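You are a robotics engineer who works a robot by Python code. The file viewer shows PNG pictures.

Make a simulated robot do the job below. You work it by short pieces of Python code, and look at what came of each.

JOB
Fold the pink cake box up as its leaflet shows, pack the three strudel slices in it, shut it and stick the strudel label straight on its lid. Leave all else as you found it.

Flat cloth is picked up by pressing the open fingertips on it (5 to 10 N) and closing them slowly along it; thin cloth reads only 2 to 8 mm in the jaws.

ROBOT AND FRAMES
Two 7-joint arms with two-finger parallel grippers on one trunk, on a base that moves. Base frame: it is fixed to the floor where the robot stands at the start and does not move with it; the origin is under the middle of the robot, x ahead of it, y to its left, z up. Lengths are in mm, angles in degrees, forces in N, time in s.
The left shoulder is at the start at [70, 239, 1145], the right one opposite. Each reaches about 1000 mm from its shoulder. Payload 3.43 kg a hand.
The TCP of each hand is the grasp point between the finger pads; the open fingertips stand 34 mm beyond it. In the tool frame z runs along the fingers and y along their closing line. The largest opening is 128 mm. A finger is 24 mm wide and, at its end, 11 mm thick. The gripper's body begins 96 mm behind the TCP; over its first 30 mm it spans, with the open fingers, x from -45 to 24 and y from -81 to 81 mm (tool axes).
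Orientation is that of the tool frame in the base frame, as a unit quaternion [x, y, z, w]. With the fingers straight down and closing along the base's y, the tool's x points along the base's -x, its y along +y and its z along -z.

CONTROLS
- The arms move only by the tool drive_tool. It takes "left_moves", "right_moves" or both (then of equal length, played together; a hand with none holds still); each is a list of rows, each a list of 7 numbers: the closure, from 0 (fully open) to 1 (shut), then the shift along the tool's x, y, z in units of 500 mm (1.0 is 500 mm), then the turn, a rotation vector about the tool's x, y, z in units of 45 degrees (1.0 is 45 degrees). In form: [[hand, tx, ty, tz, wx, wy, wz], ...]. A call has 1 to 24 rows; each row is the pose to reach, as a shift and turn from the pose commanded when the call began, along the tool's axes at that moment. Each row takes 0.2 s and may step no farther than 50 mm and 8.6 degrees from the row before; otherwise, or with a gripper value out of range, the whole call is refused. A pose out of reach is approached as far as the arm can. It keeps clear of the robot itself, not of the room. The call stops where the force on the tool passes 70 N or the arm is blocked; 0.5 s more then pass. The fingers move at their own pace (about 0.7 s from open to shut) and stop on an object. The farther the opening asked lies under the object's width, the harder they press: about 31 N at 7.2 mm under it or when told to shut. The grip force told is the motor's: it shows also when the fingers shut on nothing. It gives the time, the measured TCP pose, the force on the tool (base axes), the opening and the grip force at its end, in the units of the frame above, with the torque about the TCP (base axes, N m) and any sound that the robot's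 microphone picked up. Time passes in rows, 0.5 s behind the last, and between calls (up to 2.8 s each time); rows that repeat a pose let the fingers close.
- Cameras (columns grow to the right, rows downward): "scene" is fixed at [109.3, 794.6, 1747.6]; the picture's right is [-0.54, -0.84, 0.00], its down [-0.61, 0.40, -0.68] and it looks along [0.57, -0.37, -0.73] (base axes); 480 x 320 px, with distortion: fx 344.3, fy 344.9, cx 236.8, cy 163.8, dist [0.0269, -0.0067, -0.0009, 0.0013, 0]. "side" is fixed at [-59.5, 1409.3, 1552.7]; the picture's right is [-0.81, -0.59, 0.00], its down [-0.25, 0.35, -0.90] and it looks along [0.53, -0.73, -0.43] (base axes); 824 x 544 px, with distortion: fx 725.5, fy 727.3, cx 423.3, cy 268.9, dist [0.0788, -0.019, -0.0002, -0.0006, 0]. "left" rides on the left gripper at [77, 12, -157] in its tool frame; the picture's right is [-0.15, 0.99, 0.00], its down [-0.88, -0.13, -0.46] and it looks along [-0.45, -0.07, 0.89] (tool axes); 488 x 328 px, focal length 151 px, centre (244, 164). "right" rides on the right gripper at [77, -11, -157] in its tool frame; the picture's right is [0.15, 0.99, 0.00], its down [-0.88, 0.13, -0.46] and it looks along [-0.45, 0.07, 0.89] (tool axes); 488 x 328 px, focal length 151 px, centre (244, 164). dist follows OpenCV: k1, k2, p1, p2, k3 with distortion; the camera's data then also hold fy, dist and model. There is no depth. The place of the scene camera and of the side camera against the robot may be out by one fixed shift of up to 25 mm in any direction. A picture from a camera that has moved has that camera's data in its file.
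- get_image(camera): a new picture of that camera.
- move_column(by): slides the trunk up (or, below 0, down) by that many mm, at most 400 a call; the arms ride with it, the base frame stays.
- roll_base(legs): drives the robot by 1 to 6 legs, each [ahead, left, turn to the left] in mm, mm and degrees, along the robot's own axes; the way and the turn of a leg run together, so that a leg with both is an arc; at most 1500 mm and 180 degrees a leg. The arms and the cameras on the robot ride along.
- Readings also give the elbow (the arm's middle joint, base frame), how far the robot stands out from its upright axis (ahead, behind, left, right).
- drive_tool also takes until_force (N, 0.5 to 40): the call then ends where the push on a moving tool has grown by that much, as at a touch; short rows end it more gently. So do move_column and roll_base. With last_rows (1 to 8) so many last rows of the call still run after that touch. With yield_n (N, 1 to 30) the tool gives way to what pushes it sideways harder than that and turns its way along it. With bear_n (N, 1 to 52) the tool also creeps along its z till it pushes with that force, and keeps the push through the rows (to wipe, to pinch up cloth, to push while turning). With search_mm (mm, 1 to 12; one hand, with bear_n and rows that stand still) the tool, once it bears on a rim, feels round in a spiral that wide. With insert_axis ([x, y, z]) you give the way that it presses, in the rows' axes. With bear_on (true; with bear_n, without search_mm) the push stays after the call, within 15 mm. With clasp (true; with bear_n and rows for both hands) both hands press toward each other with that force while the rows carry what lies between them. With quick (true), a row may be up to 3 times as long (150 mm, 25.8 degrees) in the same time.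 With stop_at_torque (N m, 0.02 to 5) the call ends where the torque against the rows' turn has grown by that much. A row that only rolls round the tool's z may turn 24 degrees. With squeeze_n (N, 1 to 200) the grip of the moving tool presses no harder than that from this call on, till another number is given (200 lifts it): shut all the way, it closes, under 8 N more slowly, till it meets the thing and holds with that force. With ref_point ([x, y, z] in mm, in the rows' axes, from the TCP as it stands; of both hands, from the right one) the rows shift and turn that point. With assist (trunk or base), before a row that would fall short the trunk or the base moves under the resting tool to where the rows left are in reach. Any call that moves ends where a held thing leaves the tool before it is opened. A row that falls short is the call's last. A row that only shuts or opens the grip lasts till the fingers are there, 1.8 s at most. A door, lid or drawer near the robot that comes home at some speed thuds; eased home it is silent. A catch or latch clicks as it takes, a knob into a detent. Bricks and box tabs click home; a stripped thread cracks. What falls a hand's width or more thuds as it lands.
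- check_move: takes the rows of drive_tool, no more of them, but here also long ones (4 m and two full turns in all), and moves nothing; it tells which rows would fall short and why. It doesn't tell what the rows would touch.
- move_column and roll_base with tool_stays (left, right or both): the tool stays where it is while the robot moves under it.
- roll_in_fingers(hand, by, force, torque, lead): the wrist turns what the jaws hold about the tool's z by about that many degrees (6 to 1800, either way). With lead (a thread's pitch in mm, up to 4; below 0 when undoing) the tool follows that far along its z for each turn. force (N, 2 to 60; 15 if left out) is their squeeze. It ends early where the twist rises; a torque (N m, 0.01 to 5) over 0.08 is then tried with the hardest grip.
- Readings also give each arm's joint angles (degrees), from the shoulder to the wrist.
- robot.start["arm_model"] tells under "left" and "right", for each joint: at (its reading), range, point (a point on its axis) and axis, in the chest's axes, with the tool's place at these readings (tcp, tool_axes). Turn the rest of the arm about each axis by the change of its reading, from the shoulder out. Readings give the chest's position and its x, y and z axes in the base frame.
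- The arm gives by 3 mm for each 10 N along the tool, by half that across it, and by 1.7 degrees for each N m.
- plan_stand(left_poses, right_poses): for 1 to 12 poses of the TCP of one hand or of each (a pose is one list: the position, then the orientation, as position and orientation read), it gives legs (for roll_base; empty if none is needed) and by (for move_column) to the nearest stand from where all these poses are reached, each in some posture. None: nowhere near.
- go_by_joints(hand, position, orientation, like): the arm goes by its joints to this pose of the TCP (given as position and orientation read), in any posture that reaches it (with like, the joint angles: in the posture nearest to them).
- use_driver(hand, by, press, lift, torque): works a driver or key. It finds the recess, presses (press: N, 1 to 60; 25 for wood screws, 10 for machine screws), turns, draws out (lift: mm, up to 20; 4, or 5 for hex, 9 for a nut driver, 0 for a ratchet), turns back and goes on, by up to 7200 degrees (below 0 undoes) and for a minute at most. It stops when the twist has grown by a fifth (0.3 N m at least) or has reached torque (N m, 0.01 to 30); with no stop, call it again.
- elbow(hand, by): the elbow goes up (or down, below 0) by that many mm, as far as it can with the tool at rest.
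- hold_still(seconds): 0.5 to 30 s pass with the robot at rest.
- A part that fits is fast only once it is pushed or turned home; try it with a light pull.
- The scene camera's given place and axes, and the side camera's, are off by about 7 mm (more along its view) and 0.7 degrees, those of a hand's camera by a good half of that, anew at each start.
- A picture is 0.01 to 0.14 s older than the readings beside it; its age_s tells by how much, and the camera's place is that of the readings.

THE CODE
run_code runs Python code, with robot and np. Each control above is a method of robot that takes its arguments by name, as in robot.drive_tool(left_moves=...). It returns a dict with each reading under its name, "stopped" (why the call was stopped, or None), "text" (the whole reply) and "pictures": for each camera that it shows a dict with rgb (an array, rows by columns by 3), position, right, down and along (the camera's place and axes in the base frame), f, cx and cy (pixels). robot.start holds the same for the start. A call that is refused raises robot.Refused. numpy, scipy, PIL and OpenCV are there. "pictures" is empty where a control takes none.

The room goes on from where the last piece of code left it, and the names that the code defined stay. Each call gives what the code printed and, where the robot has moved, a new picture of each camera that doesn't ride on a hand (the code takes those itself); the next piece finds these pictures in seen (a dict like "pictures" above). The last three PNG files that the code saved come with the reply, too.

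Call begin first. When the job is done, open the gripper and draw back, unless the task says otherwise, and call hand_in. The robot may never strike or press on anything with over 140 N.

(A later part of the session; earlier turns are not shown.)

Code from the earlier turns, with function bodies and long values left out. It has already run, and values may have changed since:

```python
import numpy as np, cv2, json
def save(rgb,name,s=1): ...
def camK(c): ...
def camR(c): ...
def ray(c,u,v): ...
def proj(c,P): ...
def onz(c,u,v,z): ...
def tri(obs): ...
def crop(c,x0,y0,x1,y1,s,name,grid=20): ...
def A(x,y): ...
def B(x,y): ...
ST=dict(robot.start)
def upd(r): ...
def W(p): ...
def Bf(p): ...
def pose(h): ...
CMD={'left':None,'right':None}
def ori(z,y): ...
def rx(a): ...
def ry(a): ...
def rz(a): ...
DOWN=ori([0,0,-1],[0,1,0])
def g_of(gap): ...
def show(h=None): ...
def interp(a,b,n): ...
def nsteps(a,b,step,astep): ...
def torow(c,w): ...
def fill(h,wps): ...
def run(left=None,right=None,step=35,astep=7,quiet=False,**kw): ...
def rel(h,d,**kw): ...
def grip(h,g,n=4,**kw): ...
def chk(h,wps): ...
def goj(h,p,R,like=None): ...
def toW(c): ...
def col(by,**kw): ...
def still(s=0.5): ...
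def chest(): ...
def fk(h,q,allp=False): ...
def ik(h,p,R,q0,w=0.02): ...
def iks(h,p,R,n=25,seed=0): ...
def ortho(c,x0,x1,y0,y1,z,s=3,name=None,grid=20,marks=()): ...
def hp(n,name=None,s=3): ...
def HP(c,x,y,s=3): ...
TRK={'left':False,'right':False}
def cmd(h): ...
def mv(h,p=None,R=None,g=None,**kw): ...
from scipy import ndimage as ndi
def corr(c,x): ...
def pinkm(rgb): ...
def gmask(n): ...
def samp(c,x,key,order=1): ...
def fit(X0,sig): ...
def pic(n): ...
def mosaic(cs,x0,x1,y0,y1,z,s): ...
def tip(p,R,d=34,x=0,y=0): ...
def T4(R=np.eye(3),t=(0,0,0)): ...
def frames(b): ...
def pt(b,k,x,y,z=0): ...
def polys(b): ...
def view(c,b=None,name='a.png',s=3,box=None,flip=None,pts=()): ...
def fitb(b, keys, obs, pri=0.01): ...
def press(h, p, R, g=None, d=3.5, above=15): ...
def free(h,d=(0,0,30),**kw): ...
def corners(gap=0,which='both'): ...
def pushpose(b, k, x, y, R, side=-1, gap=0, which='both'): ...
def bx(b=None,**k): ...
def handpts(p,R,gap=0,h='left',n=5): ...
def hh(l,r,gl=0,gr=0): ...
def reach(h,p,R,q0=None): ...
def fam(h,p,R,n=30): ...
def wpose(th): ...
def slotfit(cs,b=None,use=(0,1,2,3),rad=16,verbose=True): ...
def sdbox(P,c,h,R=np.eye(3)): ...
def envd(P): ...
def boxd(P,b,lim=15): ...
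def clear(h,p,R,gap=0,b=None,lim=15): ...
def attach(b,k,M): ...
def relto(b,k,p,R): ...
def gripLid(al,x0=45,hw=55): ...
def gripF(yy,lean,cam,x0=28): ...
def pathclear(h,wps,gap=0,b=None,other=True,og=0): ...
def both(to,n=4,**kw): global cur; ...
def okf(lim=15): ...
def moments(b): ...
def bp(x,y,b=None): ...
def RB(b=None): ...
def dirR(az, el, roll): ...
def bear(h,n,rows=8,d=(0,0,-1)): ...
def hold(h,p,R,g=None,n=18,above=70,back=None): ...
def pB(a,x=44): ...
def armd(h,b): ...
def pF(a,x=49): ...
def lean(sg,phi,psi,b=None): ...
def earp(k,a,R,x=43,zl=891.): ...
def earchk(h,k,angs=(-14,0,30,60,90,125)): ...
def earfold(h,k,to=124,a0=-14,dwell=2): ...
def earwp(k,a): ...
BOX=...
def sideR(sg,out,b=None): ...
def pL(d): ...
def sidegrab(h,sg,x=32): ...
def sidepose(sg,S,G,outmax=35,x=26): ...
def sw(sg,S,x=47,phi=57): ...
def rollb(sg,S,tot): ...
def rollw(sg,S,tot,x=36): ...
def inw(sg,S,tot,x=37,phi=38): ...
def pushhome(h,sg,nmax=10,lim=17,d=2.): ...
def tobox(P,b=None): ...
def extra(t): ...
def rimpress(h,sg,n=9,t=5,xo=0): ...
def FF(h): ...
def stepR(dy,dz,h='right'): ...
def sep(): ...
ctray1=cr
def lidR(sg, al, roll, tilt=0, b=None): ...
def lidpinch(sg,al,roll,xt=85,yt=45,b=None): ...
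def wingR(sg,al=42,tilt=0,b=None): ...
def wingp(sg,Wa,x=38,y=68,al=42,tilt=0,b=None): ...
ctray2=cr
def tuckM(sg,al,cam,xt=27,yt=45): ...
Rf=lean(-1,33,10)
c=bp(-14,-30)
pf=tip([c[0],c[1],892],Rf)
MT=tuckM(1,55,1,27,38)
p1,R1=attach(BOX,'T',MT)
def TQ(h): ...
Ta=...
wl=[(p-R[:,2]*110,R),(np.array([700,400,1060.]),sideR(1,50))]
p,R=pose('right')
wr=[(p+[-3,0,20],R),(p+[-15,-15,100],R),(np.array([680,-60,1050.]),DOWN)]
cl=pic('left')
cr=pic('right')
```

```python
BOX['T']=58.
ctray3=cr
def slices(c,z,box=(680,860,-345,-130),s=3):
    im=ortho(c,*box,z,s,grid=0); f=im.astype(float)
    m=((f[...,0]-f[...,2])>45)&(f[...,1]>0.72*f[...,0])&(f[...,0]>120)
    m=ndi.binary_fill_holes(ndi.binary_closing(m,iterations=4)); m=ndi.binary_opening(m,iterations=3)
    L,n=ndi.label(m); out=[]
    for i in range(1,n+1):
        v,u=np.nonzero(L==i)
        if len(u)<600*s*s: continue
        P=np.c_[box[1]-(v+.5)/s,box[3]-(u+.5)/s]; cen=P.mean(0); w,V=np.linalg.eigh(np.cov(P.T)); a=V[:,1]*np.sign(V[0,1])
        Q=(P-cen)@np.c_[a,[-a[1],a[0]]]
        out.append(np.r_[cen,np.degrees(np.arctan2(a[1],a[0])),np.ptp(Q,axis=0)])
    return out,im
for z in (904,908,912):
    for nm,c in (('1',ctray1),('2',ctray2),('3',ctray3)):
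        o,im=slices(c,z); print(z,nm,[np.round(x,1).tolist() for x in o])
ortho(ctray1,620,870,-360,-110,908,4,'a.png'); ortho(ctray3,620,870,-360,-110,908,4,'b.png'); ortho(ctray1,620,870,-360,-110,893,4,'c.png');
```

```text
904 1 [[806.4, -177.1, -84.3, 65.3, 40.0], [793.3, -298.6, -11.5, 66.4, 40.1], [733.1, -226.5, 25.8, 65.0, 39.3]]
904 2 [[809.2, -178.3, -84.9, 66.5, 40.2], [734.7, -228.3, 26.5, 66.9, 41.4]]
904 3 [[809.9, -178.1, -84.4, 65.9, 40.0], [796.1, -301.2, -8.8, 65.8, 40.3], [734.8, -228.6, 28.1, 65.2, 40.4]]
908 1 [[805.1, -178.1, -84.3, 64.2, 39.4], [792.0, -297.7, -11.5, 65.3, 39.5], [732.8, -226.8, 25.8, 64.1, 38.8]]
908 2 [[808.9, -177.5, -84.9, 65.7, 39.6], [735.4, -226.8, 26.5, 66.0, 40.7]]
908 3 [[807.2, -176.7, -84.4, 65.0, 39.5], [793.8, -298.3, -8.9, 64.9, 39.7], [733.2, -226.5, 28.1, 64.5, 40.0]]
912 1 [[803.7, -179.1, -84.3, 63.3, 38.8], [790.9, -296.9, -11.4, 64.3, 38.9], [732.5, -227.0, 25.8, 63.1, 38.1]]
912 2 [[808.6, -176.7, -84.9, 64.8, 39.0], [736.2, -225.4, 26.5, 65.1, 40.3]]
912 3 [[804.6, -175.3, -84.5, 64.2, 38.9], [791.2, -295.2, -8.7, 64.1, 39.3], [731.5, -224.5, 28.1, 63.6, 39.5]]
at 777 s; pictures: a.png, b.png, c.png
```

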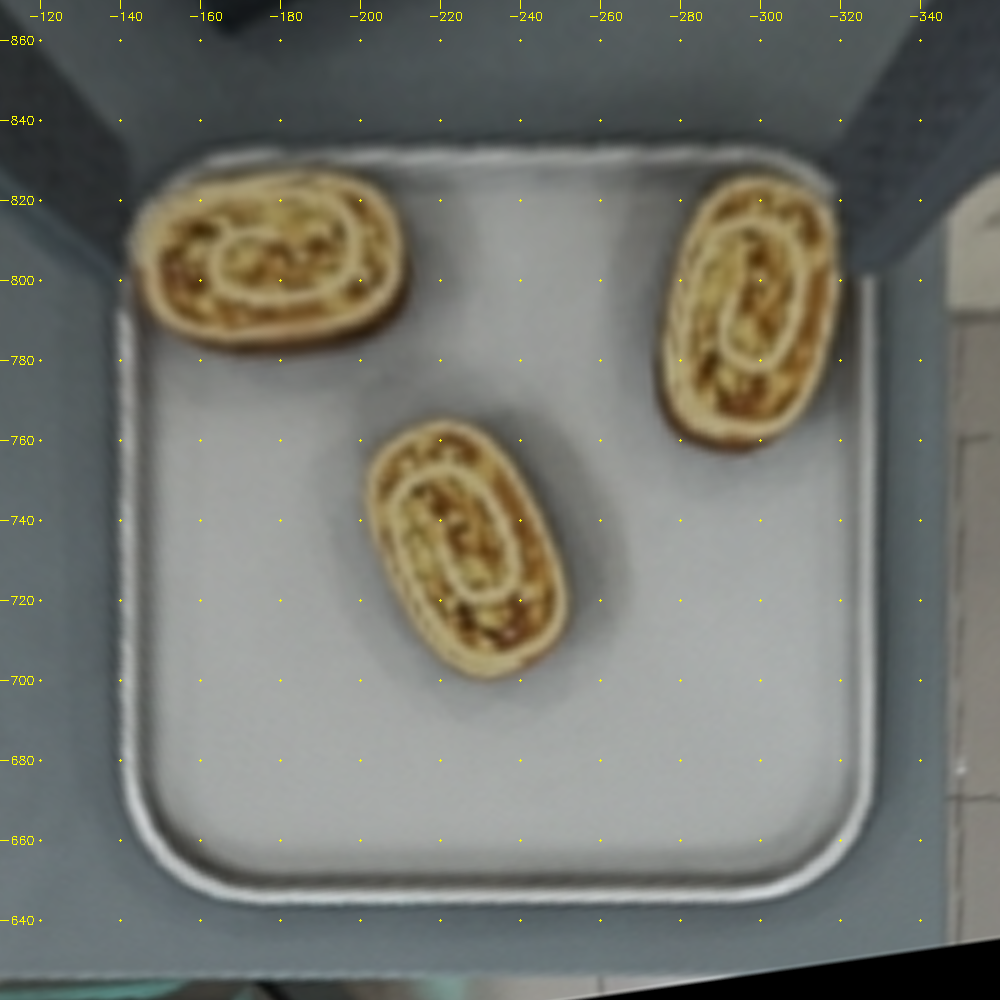

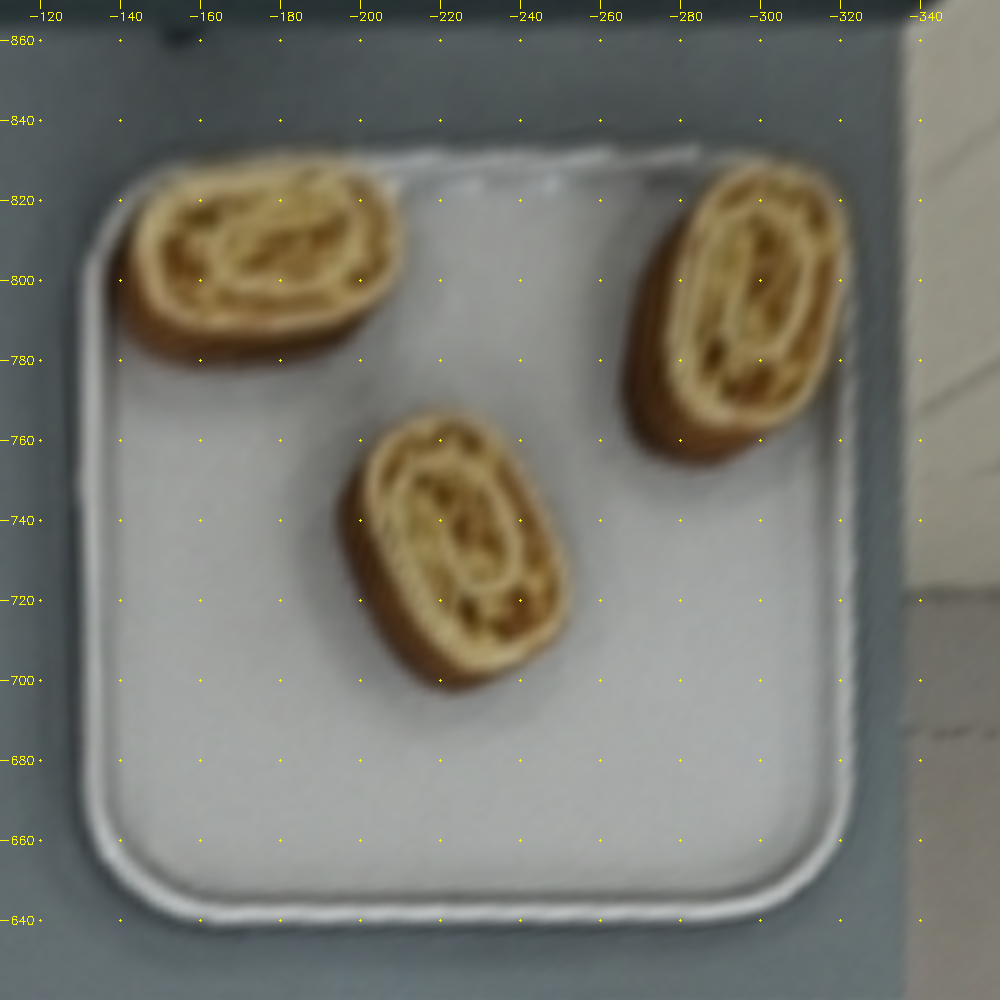

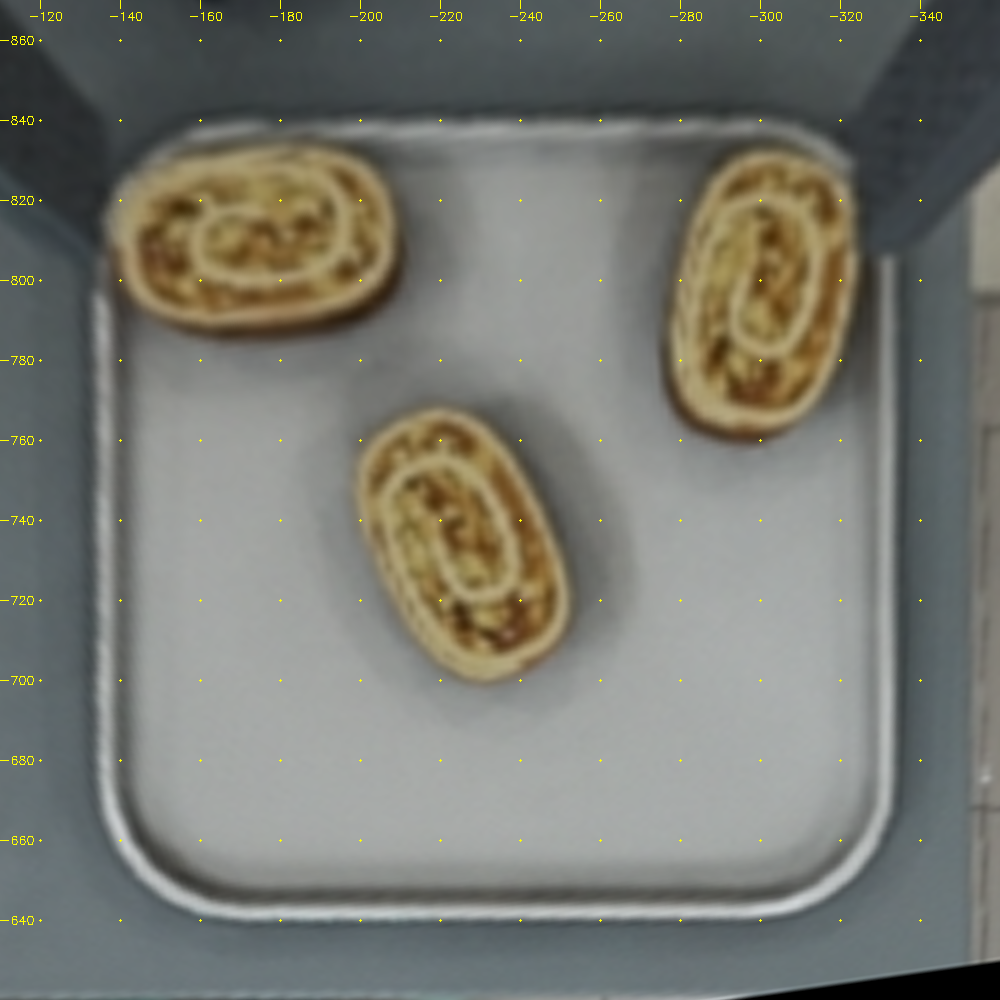

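```python
SL={'A':(806.5,-177.5,-84.5),'B':(793.,-298.,-10.),'C':(733.3,-226.7,26.5)}
def slR(az,psi=15): return rz(az)@ry(-psi)@DOWN
def slP(x,y,az,zt=889.5,psi=15):
    R=slR(az,psi); d=rz(az)[:,0]*(899-zt)*np.tan(np.radians(psi))
    return (tip(np.array([x,y,zt])+d,R),R)
for yy in (57.5,0,-57.5):
    c=bp(3,yy); p,R=slP(c[0],c[1],BOX['yaw']); print(yy,np.round(p),clear('right',p,R,46,BOX,lim=25),clear('right',p+[0,0,50],R,46,BOX,lim=25)[1],clear('right',p+[-10,0,90],R,46,BOX,lim=25)[1],hh(pose('left'),(p,R),26,46))
p,R=slP(*SL['C']); TRK['right']=False
wr=[(p+[0,0,110],R,g_of(62)),(p+[0,0,32],R)]
pathclear('right',wr,62,BOX); chk('right',wr); run(right=wr); still(.5)
cr=pic('right'); print(slices(cr,907.5)[0]); view(cr,None,'a.png'); show('right')
```

```text
57.5 [715. 228. 922.] ({'table': 6}, {'base': 3.9, 'FL': 5.9, 'BL': 12.0, 'WL': 19.1, 'SL': 12.0, 'RL': 4.3, 'IL': 4.3}) {'FL': 15.0, 'BL': 18.5, 'SL': 17.0, 'RL': 9.3, 'IL': 9.3} {} 57.1
0 [711. 170. 922.] ({'table': 6}, {'base': 3.9}) {} {} 114.5
-57.5 [706. 113. 922.] ({'table': 6}, {'base': 3.9, 'FR': 7.6, 'BR': 8.1, 'WR': 19.2, 'SR': 12.0, 'RR': 4.3, 'IR': 4.3}) {'FR': 16.3, 'BR': 15.9, 'SR': 17.0, 'RR': 9.3, 'IR': 9.3} {} 172.0
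env {'tray': 7, 'table': 38} box {} hands 375
every row is in reach
[array([ 804.5, -179.1,  -84.1,   63.9,   40.1]), array([ 792. , -299. ,  -10.8,   64.6,   39. ]), array([ 741. , -223.2,   26.9,   50.8,   35.9])]
right p [ 727.3 -227.4  951.9] z [0.23, 0.12, -0.97] y [-0.45, 0.89, 0.0] F [-0.7  0.5  1.2] gap 62.0 gf 0.0
at 781 s; pictures: scene, side, a.png
```

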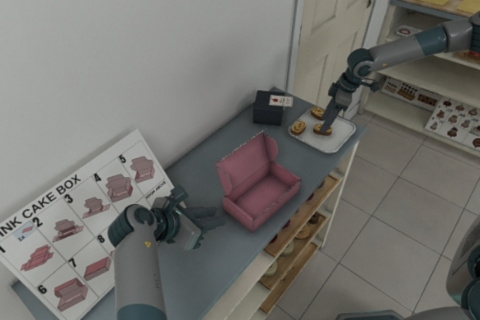

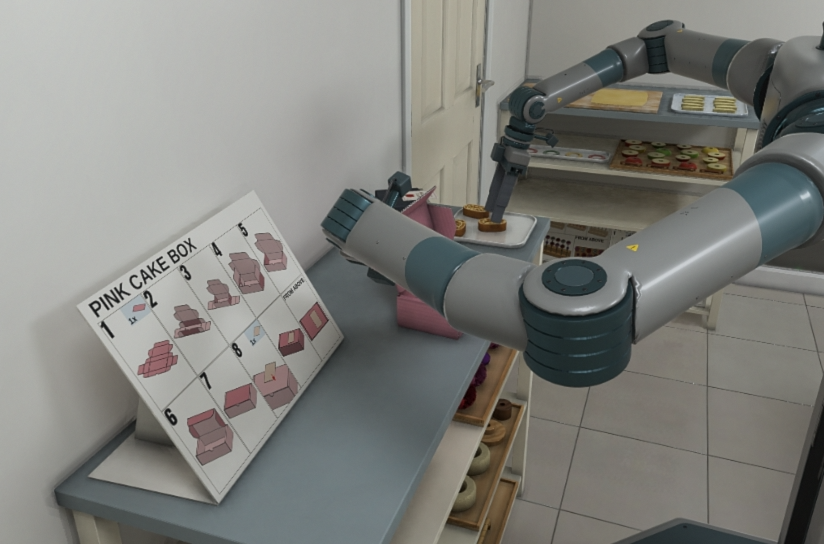

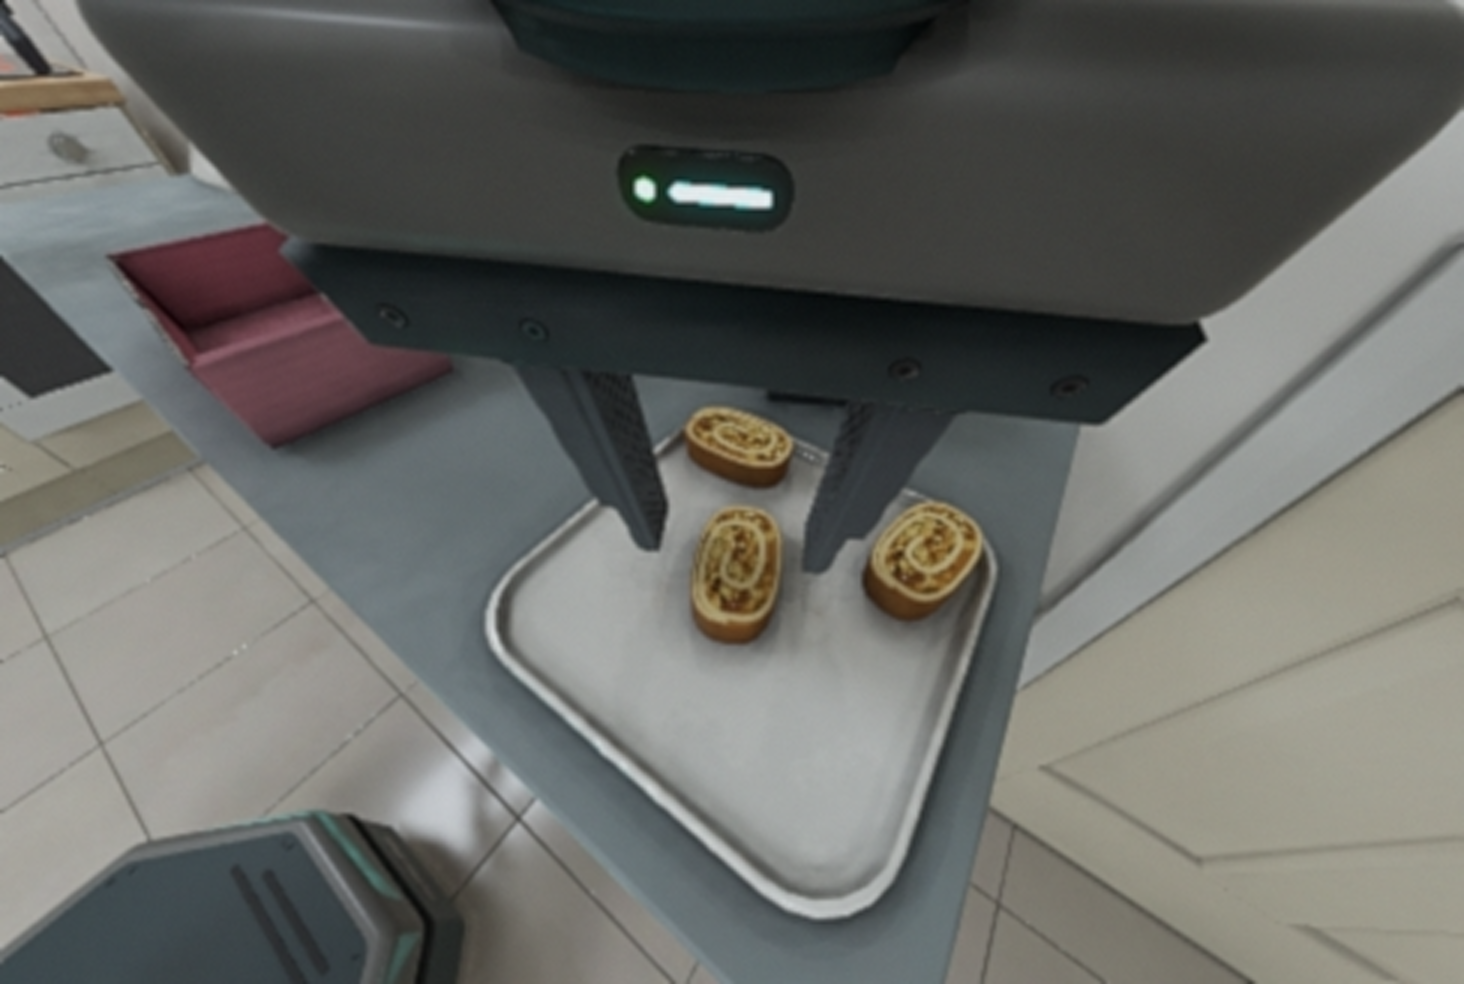

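```python
p,R=slP(732.8,-227.0,26.5)
r=mv('right',p,R,g_of(54),step=8,until_force=4); TRK['right']=True; show('right')
r=grip('right',1.0,8,squeeze_n=4); show('right')
r=still(.5); show('right')
r=rel('right',[0,0,25],step=6); still(1); show('right')
cr=pic('right'); view(cr,None,'a.png',6,(170,110,330,250)); view(pic('side'),None,'b.png',7,(420,150,560,260))
```

```text
right p [ 726.7 -230.5  922.6] z [0.23, 0.11, -0.97] y [-0.45, 0.89, -0.01] F [0.6 0.1 0. ] gap 54.0 gf 0.0
right p [ 726.7 -230.3  922.5] z [0.23, 0.11, -0.97] y [-0.45, 0.89, -0.0] F [-0.6 -0.5  0.2] gap 36.3 gf 3.3
right p [ 726.7 -230.3  922.5] z [0.23, 0.11, -0.97] y [-0.45, 0.89, -0.0] F [-0.3  0.2 -0.5] gap 36.3 gf 2.8
right p [ 727.4 -230.6  947.3] z [0.23, 0.11, -0.97] y [-0.45, 0.89, -0.0] F [0.7 0.1 0. ] gap 36.3 gf 3.3
at 788 s; pictures: scene, side, a.png, b.png
```

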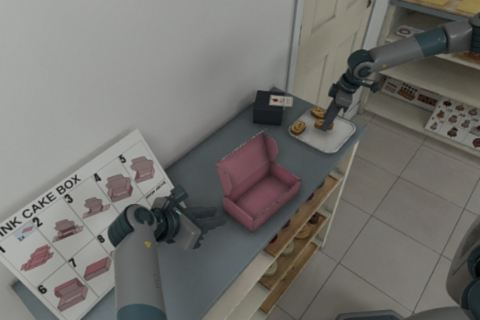

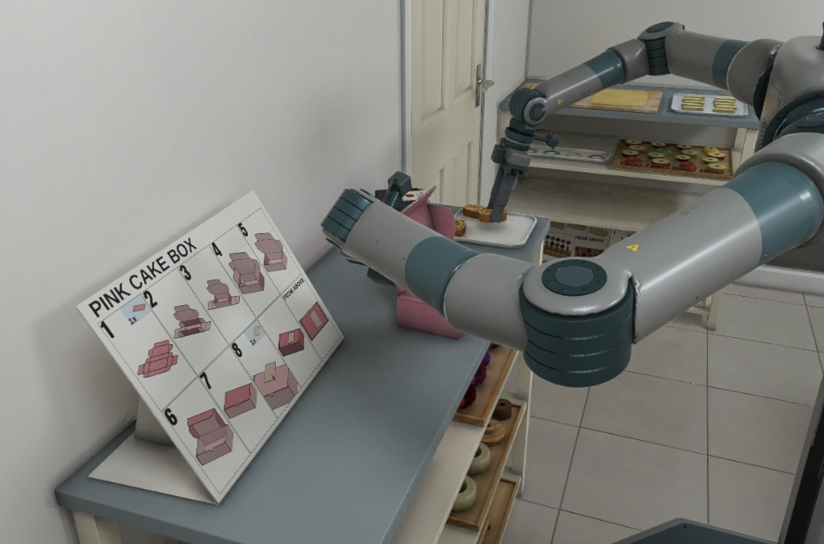

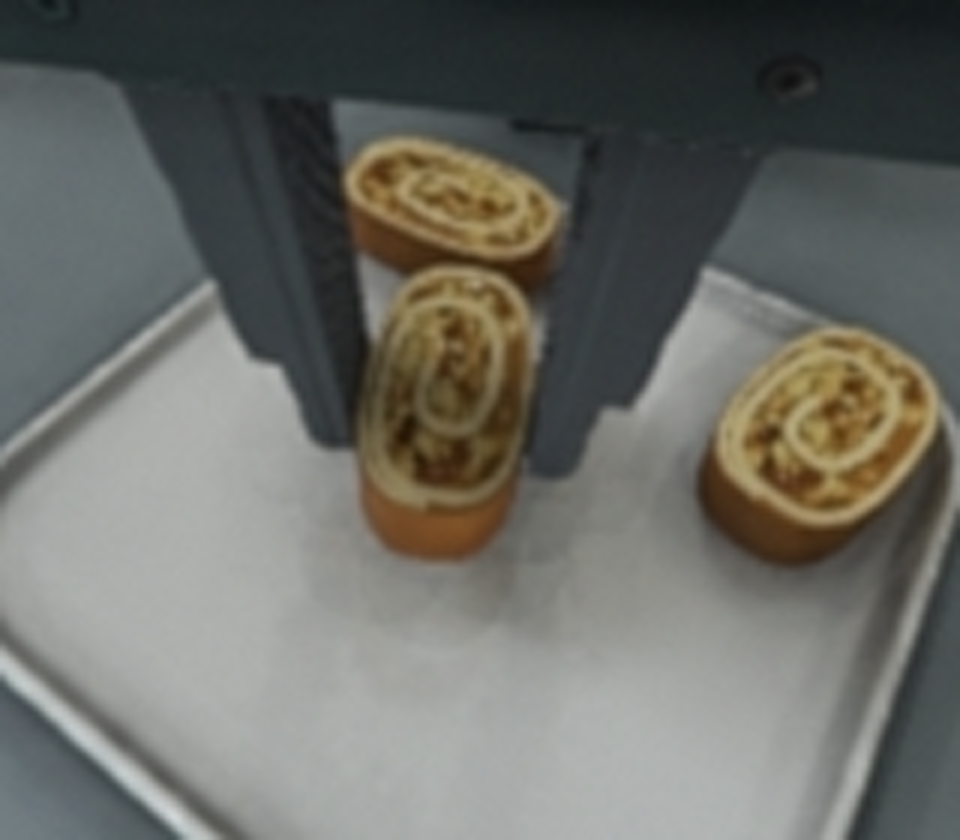

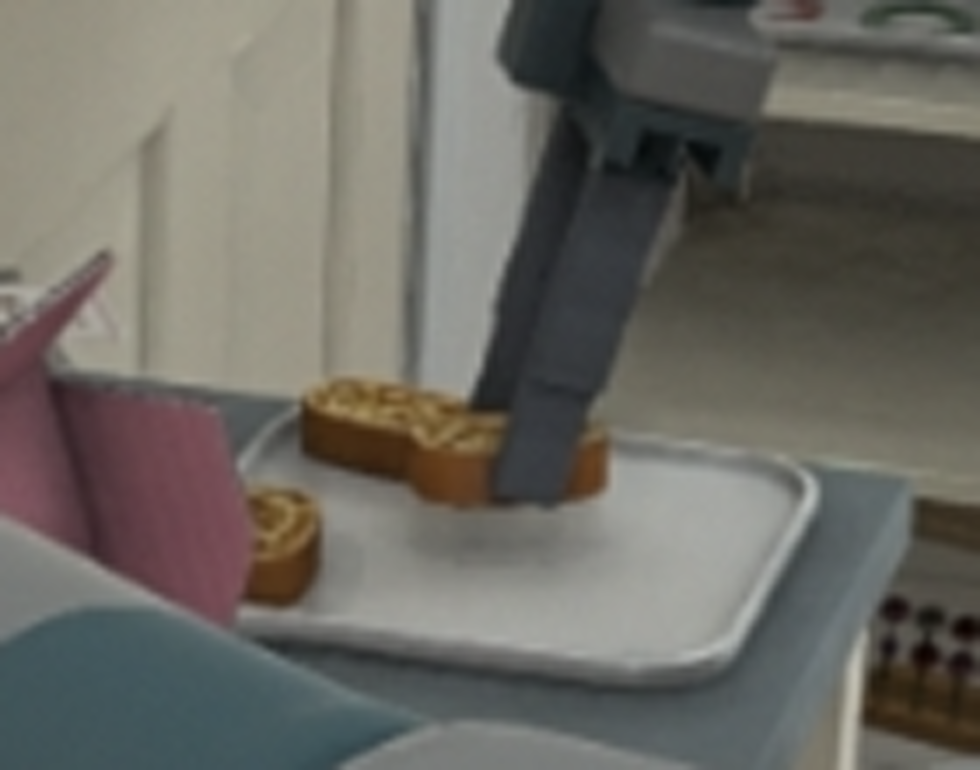

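```python
def tobx(yy,xx=4,dz=0):
    c=bp(xx,yy); p,R=slP(c[0],c[1],BOX['yaw']); return (p+[0,0,dz],R)
TRK['left']=False; mv('left',np.array([700,440,1050.]),sideR(1,52),g_of(70))
p,R=cmd('right')
wr=[(p+[0,0,55],R),tobx(-180,-18,85),tobx(57,-18,85),tobx(57,0,55),tobx(57,4,12)]
pathclear('right',wr,38,BOX,og=70); chk('right',wr); r=run(right=wr[:4],step=22,astep=4); r=run(right=wr[4:],step=10); still(.5); show('right')
cl=pic('left');cr=pic('right')
view(cl,BOX,'a.png',6,(170,130,350,290));view(cr,BOX,'b.png',5,(150,110,400,260))
```

```text
env {'tray': 14, 'table': 18} box {'RL': 8.8, 'IL': 8.8, 'FL': 12.2, 'SL': 16.5, 'base': 15.9} hands 95
every row is in reach
right p [716.4 226.8 933.1] z [0.27, -0.02, -0.96] y [0.08, 1.0, -0.0] F [-1.3  0.2 -1.1] gap 36.3 gf 3.2
at 799 s; pictures: scene, side, a.png, b.png
```

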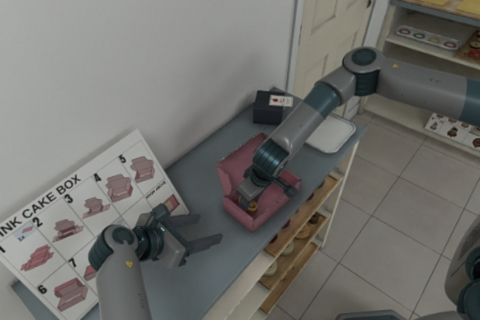

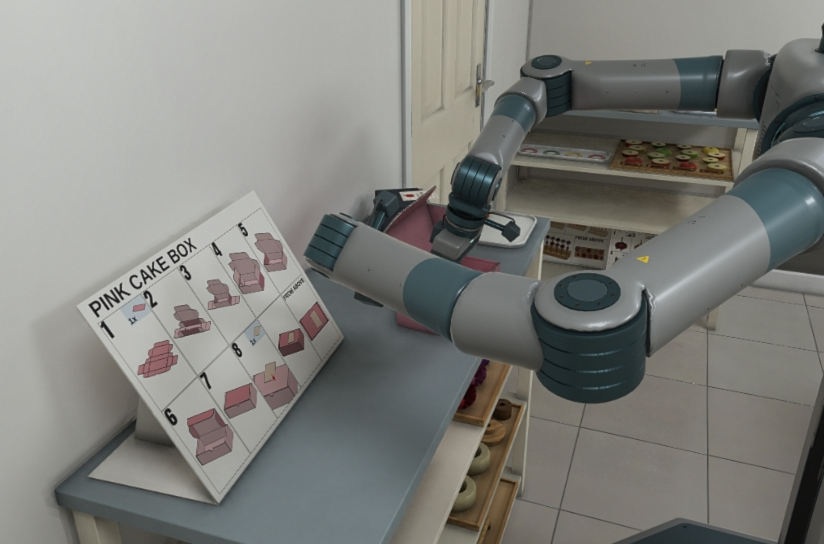

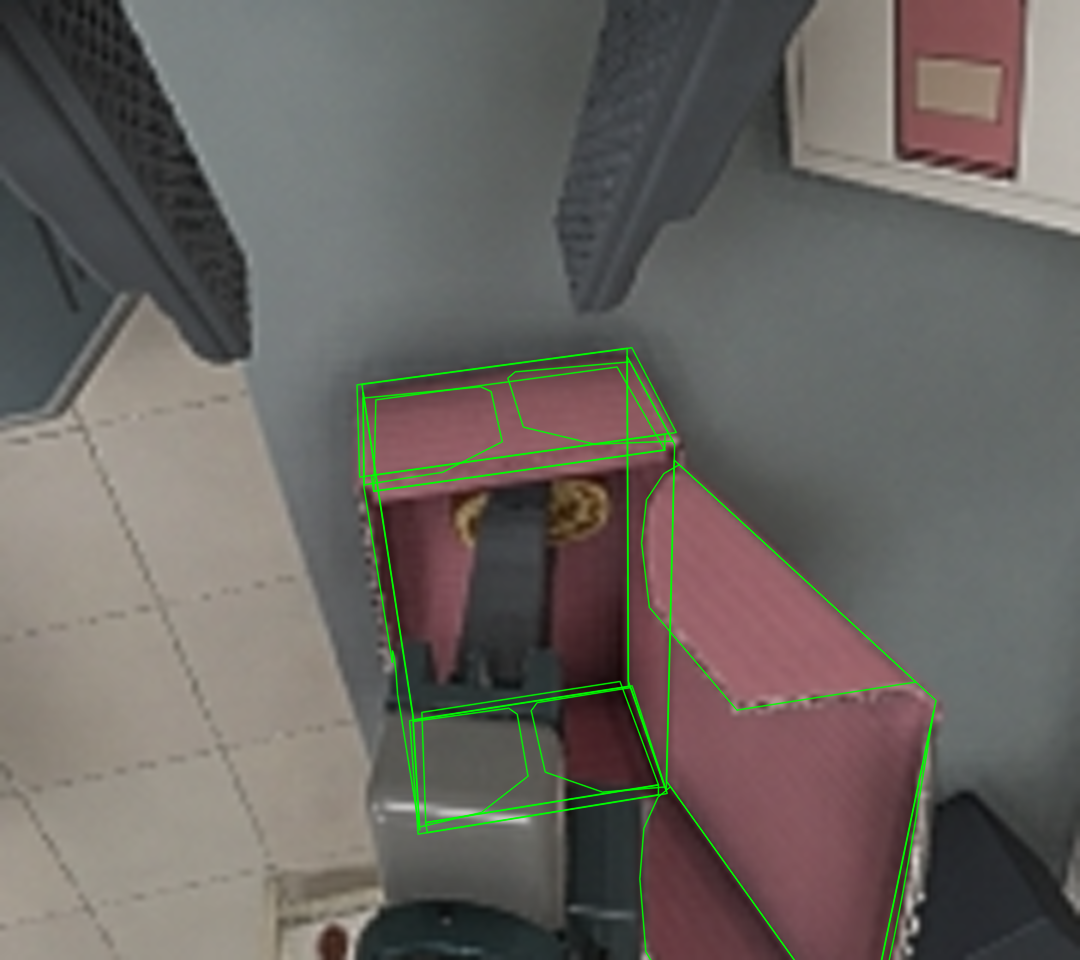

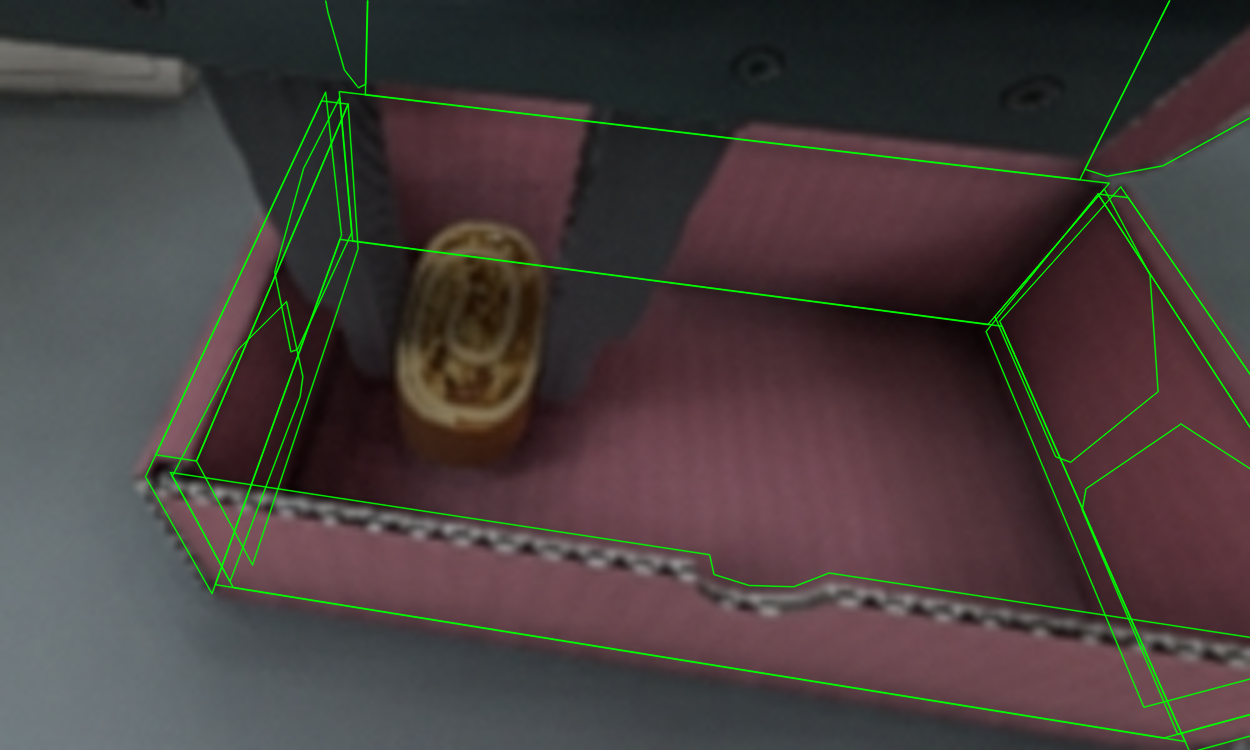

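```python
def setdown(p,R):
    mv('right',p+[0,0,3],R,step=5)
    r=mv('right',p+[0,0,-3],R,step=1,until_force=2,quiet=True); print('down',round(pose('right')[0][2],1),FF('right'),bool(r['stopped']))
    TRK['right']=False; q,Rq=pose('right')
    run(right=[(q,R,g_of(41))]*3+[(q,R,g_of(45))]*2); show('right'); return q
p,R=tobx(57,4,0); q=setdown(p,R)
run(right=[(q+[0,0,25],R)],step=8); run(right=[tobx(57,-5,70),tobx(-60,-18,90),tobx(-180,-18,90)]); 
pB,RB_=slP(792.6,-298.3,-10.5,899.5,0)
wr=[(pB+[0,0,70],RB_,g_of(56)),(pB+[0,0,18],RB_)]
pathclear('right',wr,56,BOX); chk('right',wr); run(right=wr); still(.5)
cl=pic('left');cr=pic('right'); print(slices(cr,907.5,(740,860,-345,-130))[0])
view(cl,BOX,'a.png',6,(170,130,350,290));view(cr,None,'b.png',6,(150,110,350,260)); ortho(cr,740,860,-360,-240,895,6,'c.png'); show('right')
```

```text
down 920.5 [-0.  -1.1  1.1] True
right p [717.  227.3 920.5] z [0.26, -0.02, -0.97] y [0.08, 1.0, -0.0] F [-0.6 -0.5  0. ] gap 45.3 gf 0.2
env {'tray': 6, 'table': 38} box {} hands 354
every row is in reach
[array([ 806.6, -177.6,  -84.5,   64.4,   39.2]), array([ 778.8, -295.5,  -28.7,   52.5,   35.2])]
right p [ 790.9 -298.5  951.1] z [-0.0, -0.0, -1.0] y [0.19, 0.98, -0.0] F [-0.6 -0.3 -0.2] gap 56.2 gf 0.1
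at 811 s; pictures: scene, side, a.png, b.png, c.png
```

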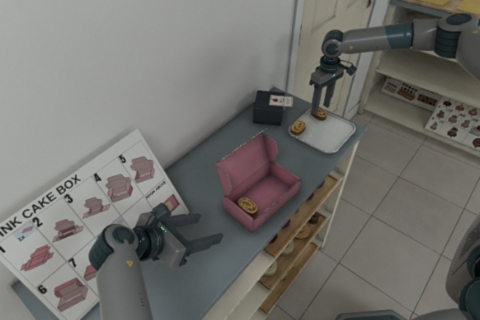

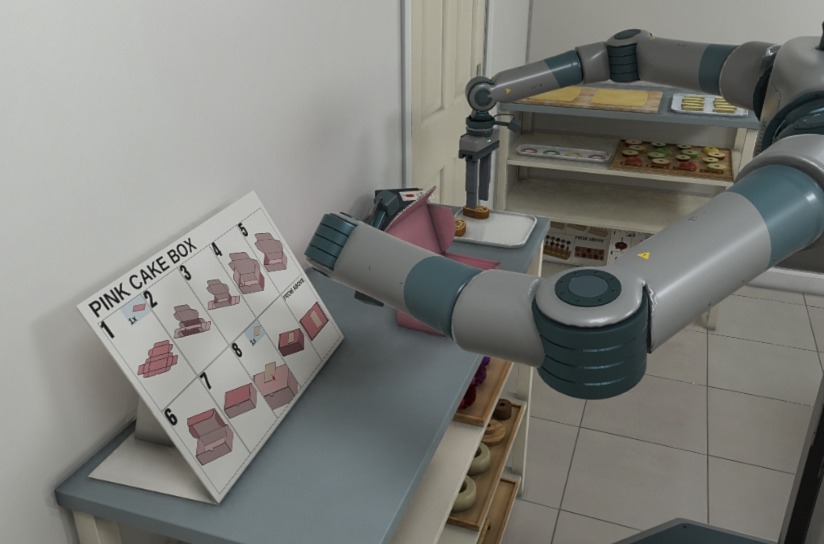

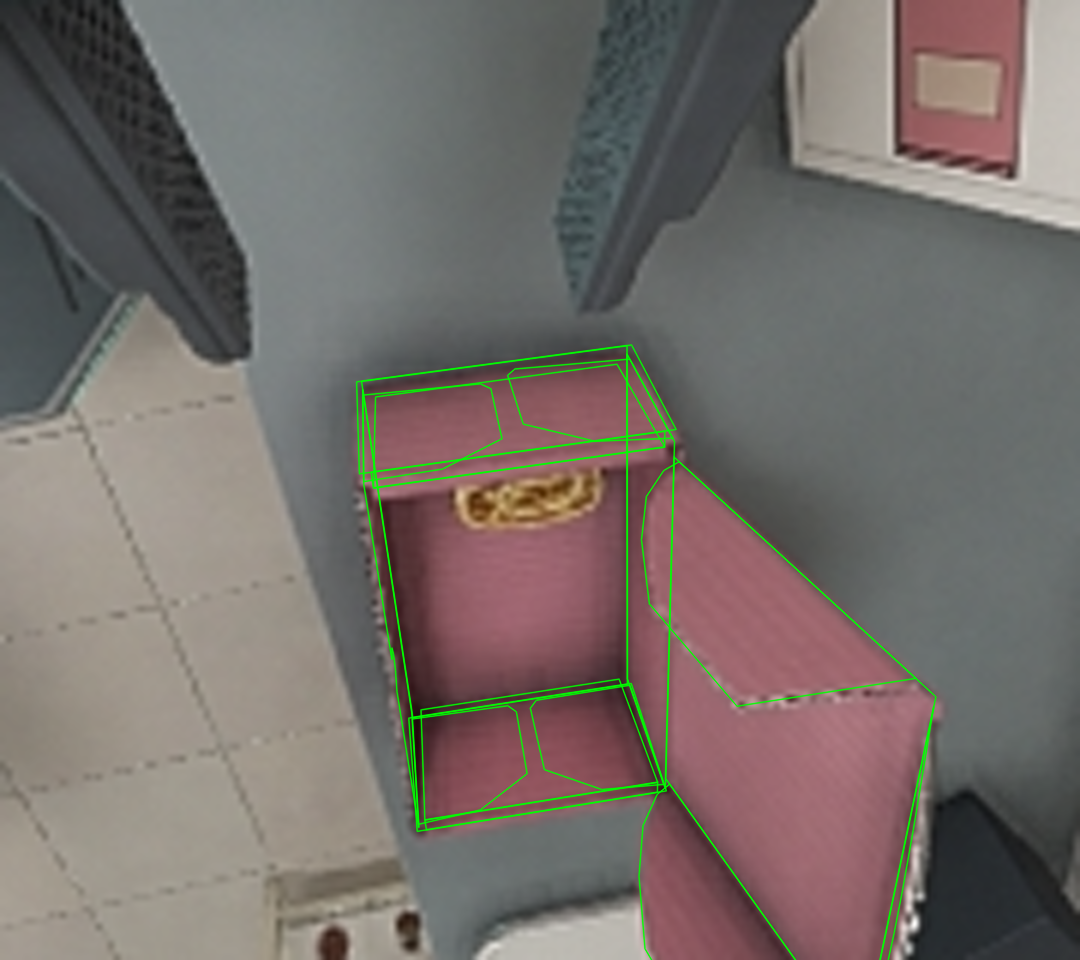

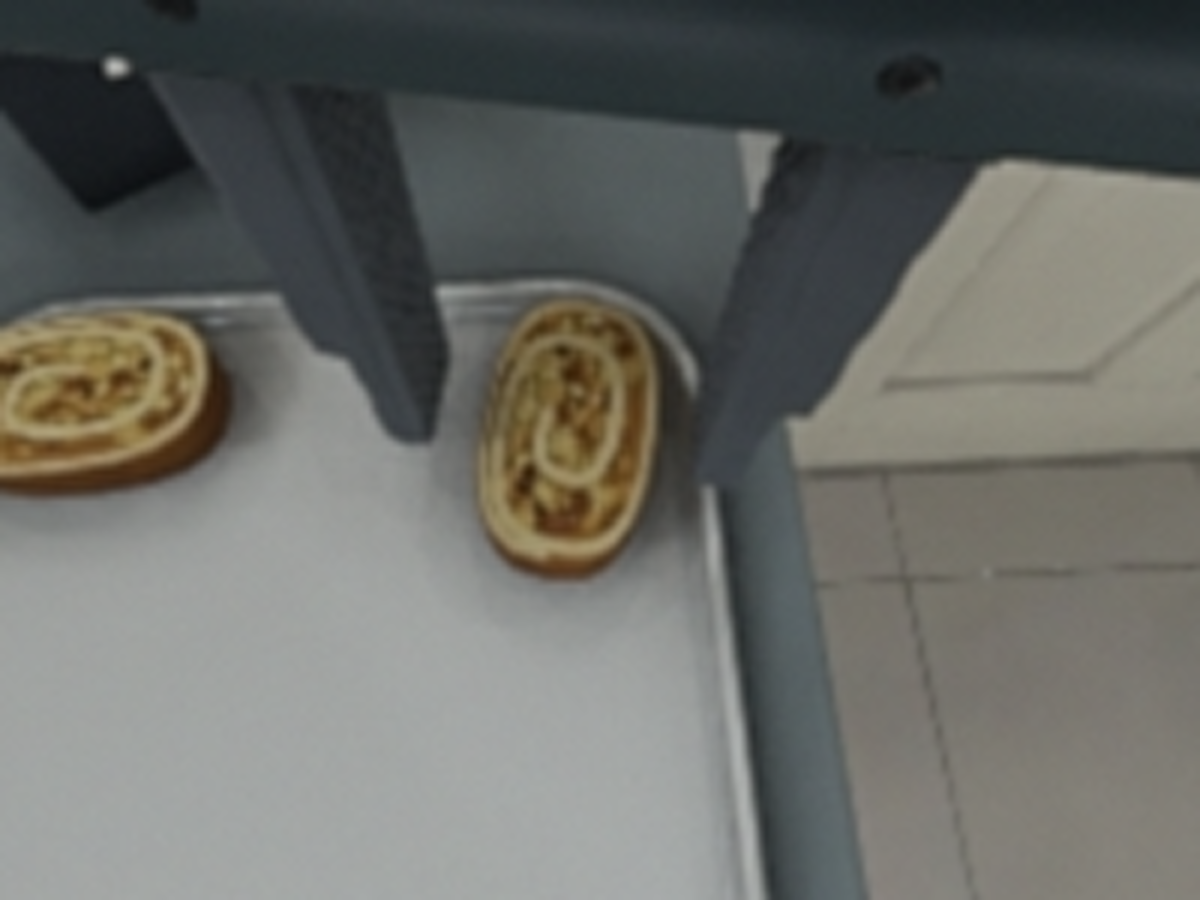

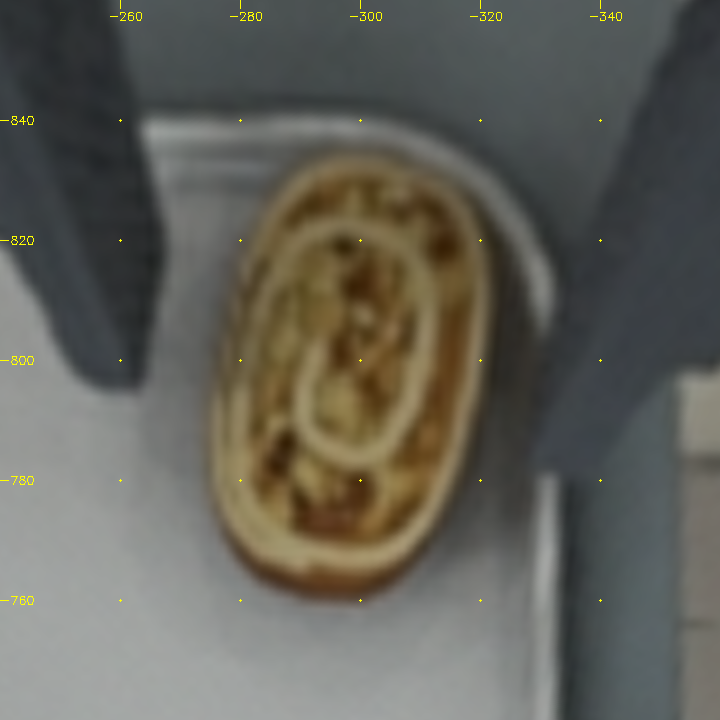

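```python
def shift(x,y,az,d,az2=None,zt=898.5,g0=52):
    p,R=slP(x,y,az,zt,0); TRK['right']=False
    mv('right',p+[0,0,14],R,g_of(g0),step=8); still(.5)
    r=mv('right',p,R,step=2,until_force=2.5,quiet=True); print('stopped' if r['stopped'] else 'free'); show('right')
    if r['stopped']: rel('right',[0,0,1.5])
    TRK['right']=True; CMD['right']=None
    grip('right',1.0,8,squeeze_n=4); show('right'); q,Rq=pose('right')
    if not 30<ST['right_finger_gap']<44: return None
    R2=Rq if az2 is None else slR(az2,0); d=np.array(d,float)
    run(right=[(q+[0,0,4],Rq),(q+d+[0,0,4],R2)],step=5,astep=4)
    r=mv('right',q+d+[0,0,-1.5],R2,step=1,until_force=2,quiet=True); show('right'); TRK['right']=False
    q,Rq=pose('right'); run(right=[(q,R2,g_of(42))]*3+[(q,R2,g_of(56))]*2); return q
q=shift(792.3,-298.0,-10.5,[-22,24,0])
p,R=slP(q[0],q[1],-10.5); run(right=[(q+[0,0,18],None),(p+[0,0,30],R)],step=10); still(.5)
cr=pic('right'); print(slices(cr,907.5,(700,860,-345,-130))[0]); view(cr,None,'b.png',6,(150,110,350,260)); ortho(cr,700,860,-340,-180,907.5,5,'c.png',marks=[q]); print(q)
```

```text
free
right p [ 793.4 -298.   932. ] z [0.0, 0.0, -1.0] y [0.18, 0.98, 0.0] F [ 0.3 -0.2 -0.2] gap 52.0 gf 0.0
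right p [ 794.  -298.6  931.7] z [0.0, 0.0, -1.0] y [0.18, 0.98, 0.0] F [ 0.1 -0.1 -0.3] gap 34.5 gf 5.2
right p [ 771.7 -274.9  931.7] z [0.0, 0.0, -1.0] y [0.18, 0.98, 0.0] F [-0.9 -0.6  1.3] gap 34.4 gf 4.7
[array([ 803.8, -177.5,  -85.6,   63.8,   39.3])]
[ 771.7 -274.9  931.7]
at 825 s; pictures: scene, side, b.png, c.png
```

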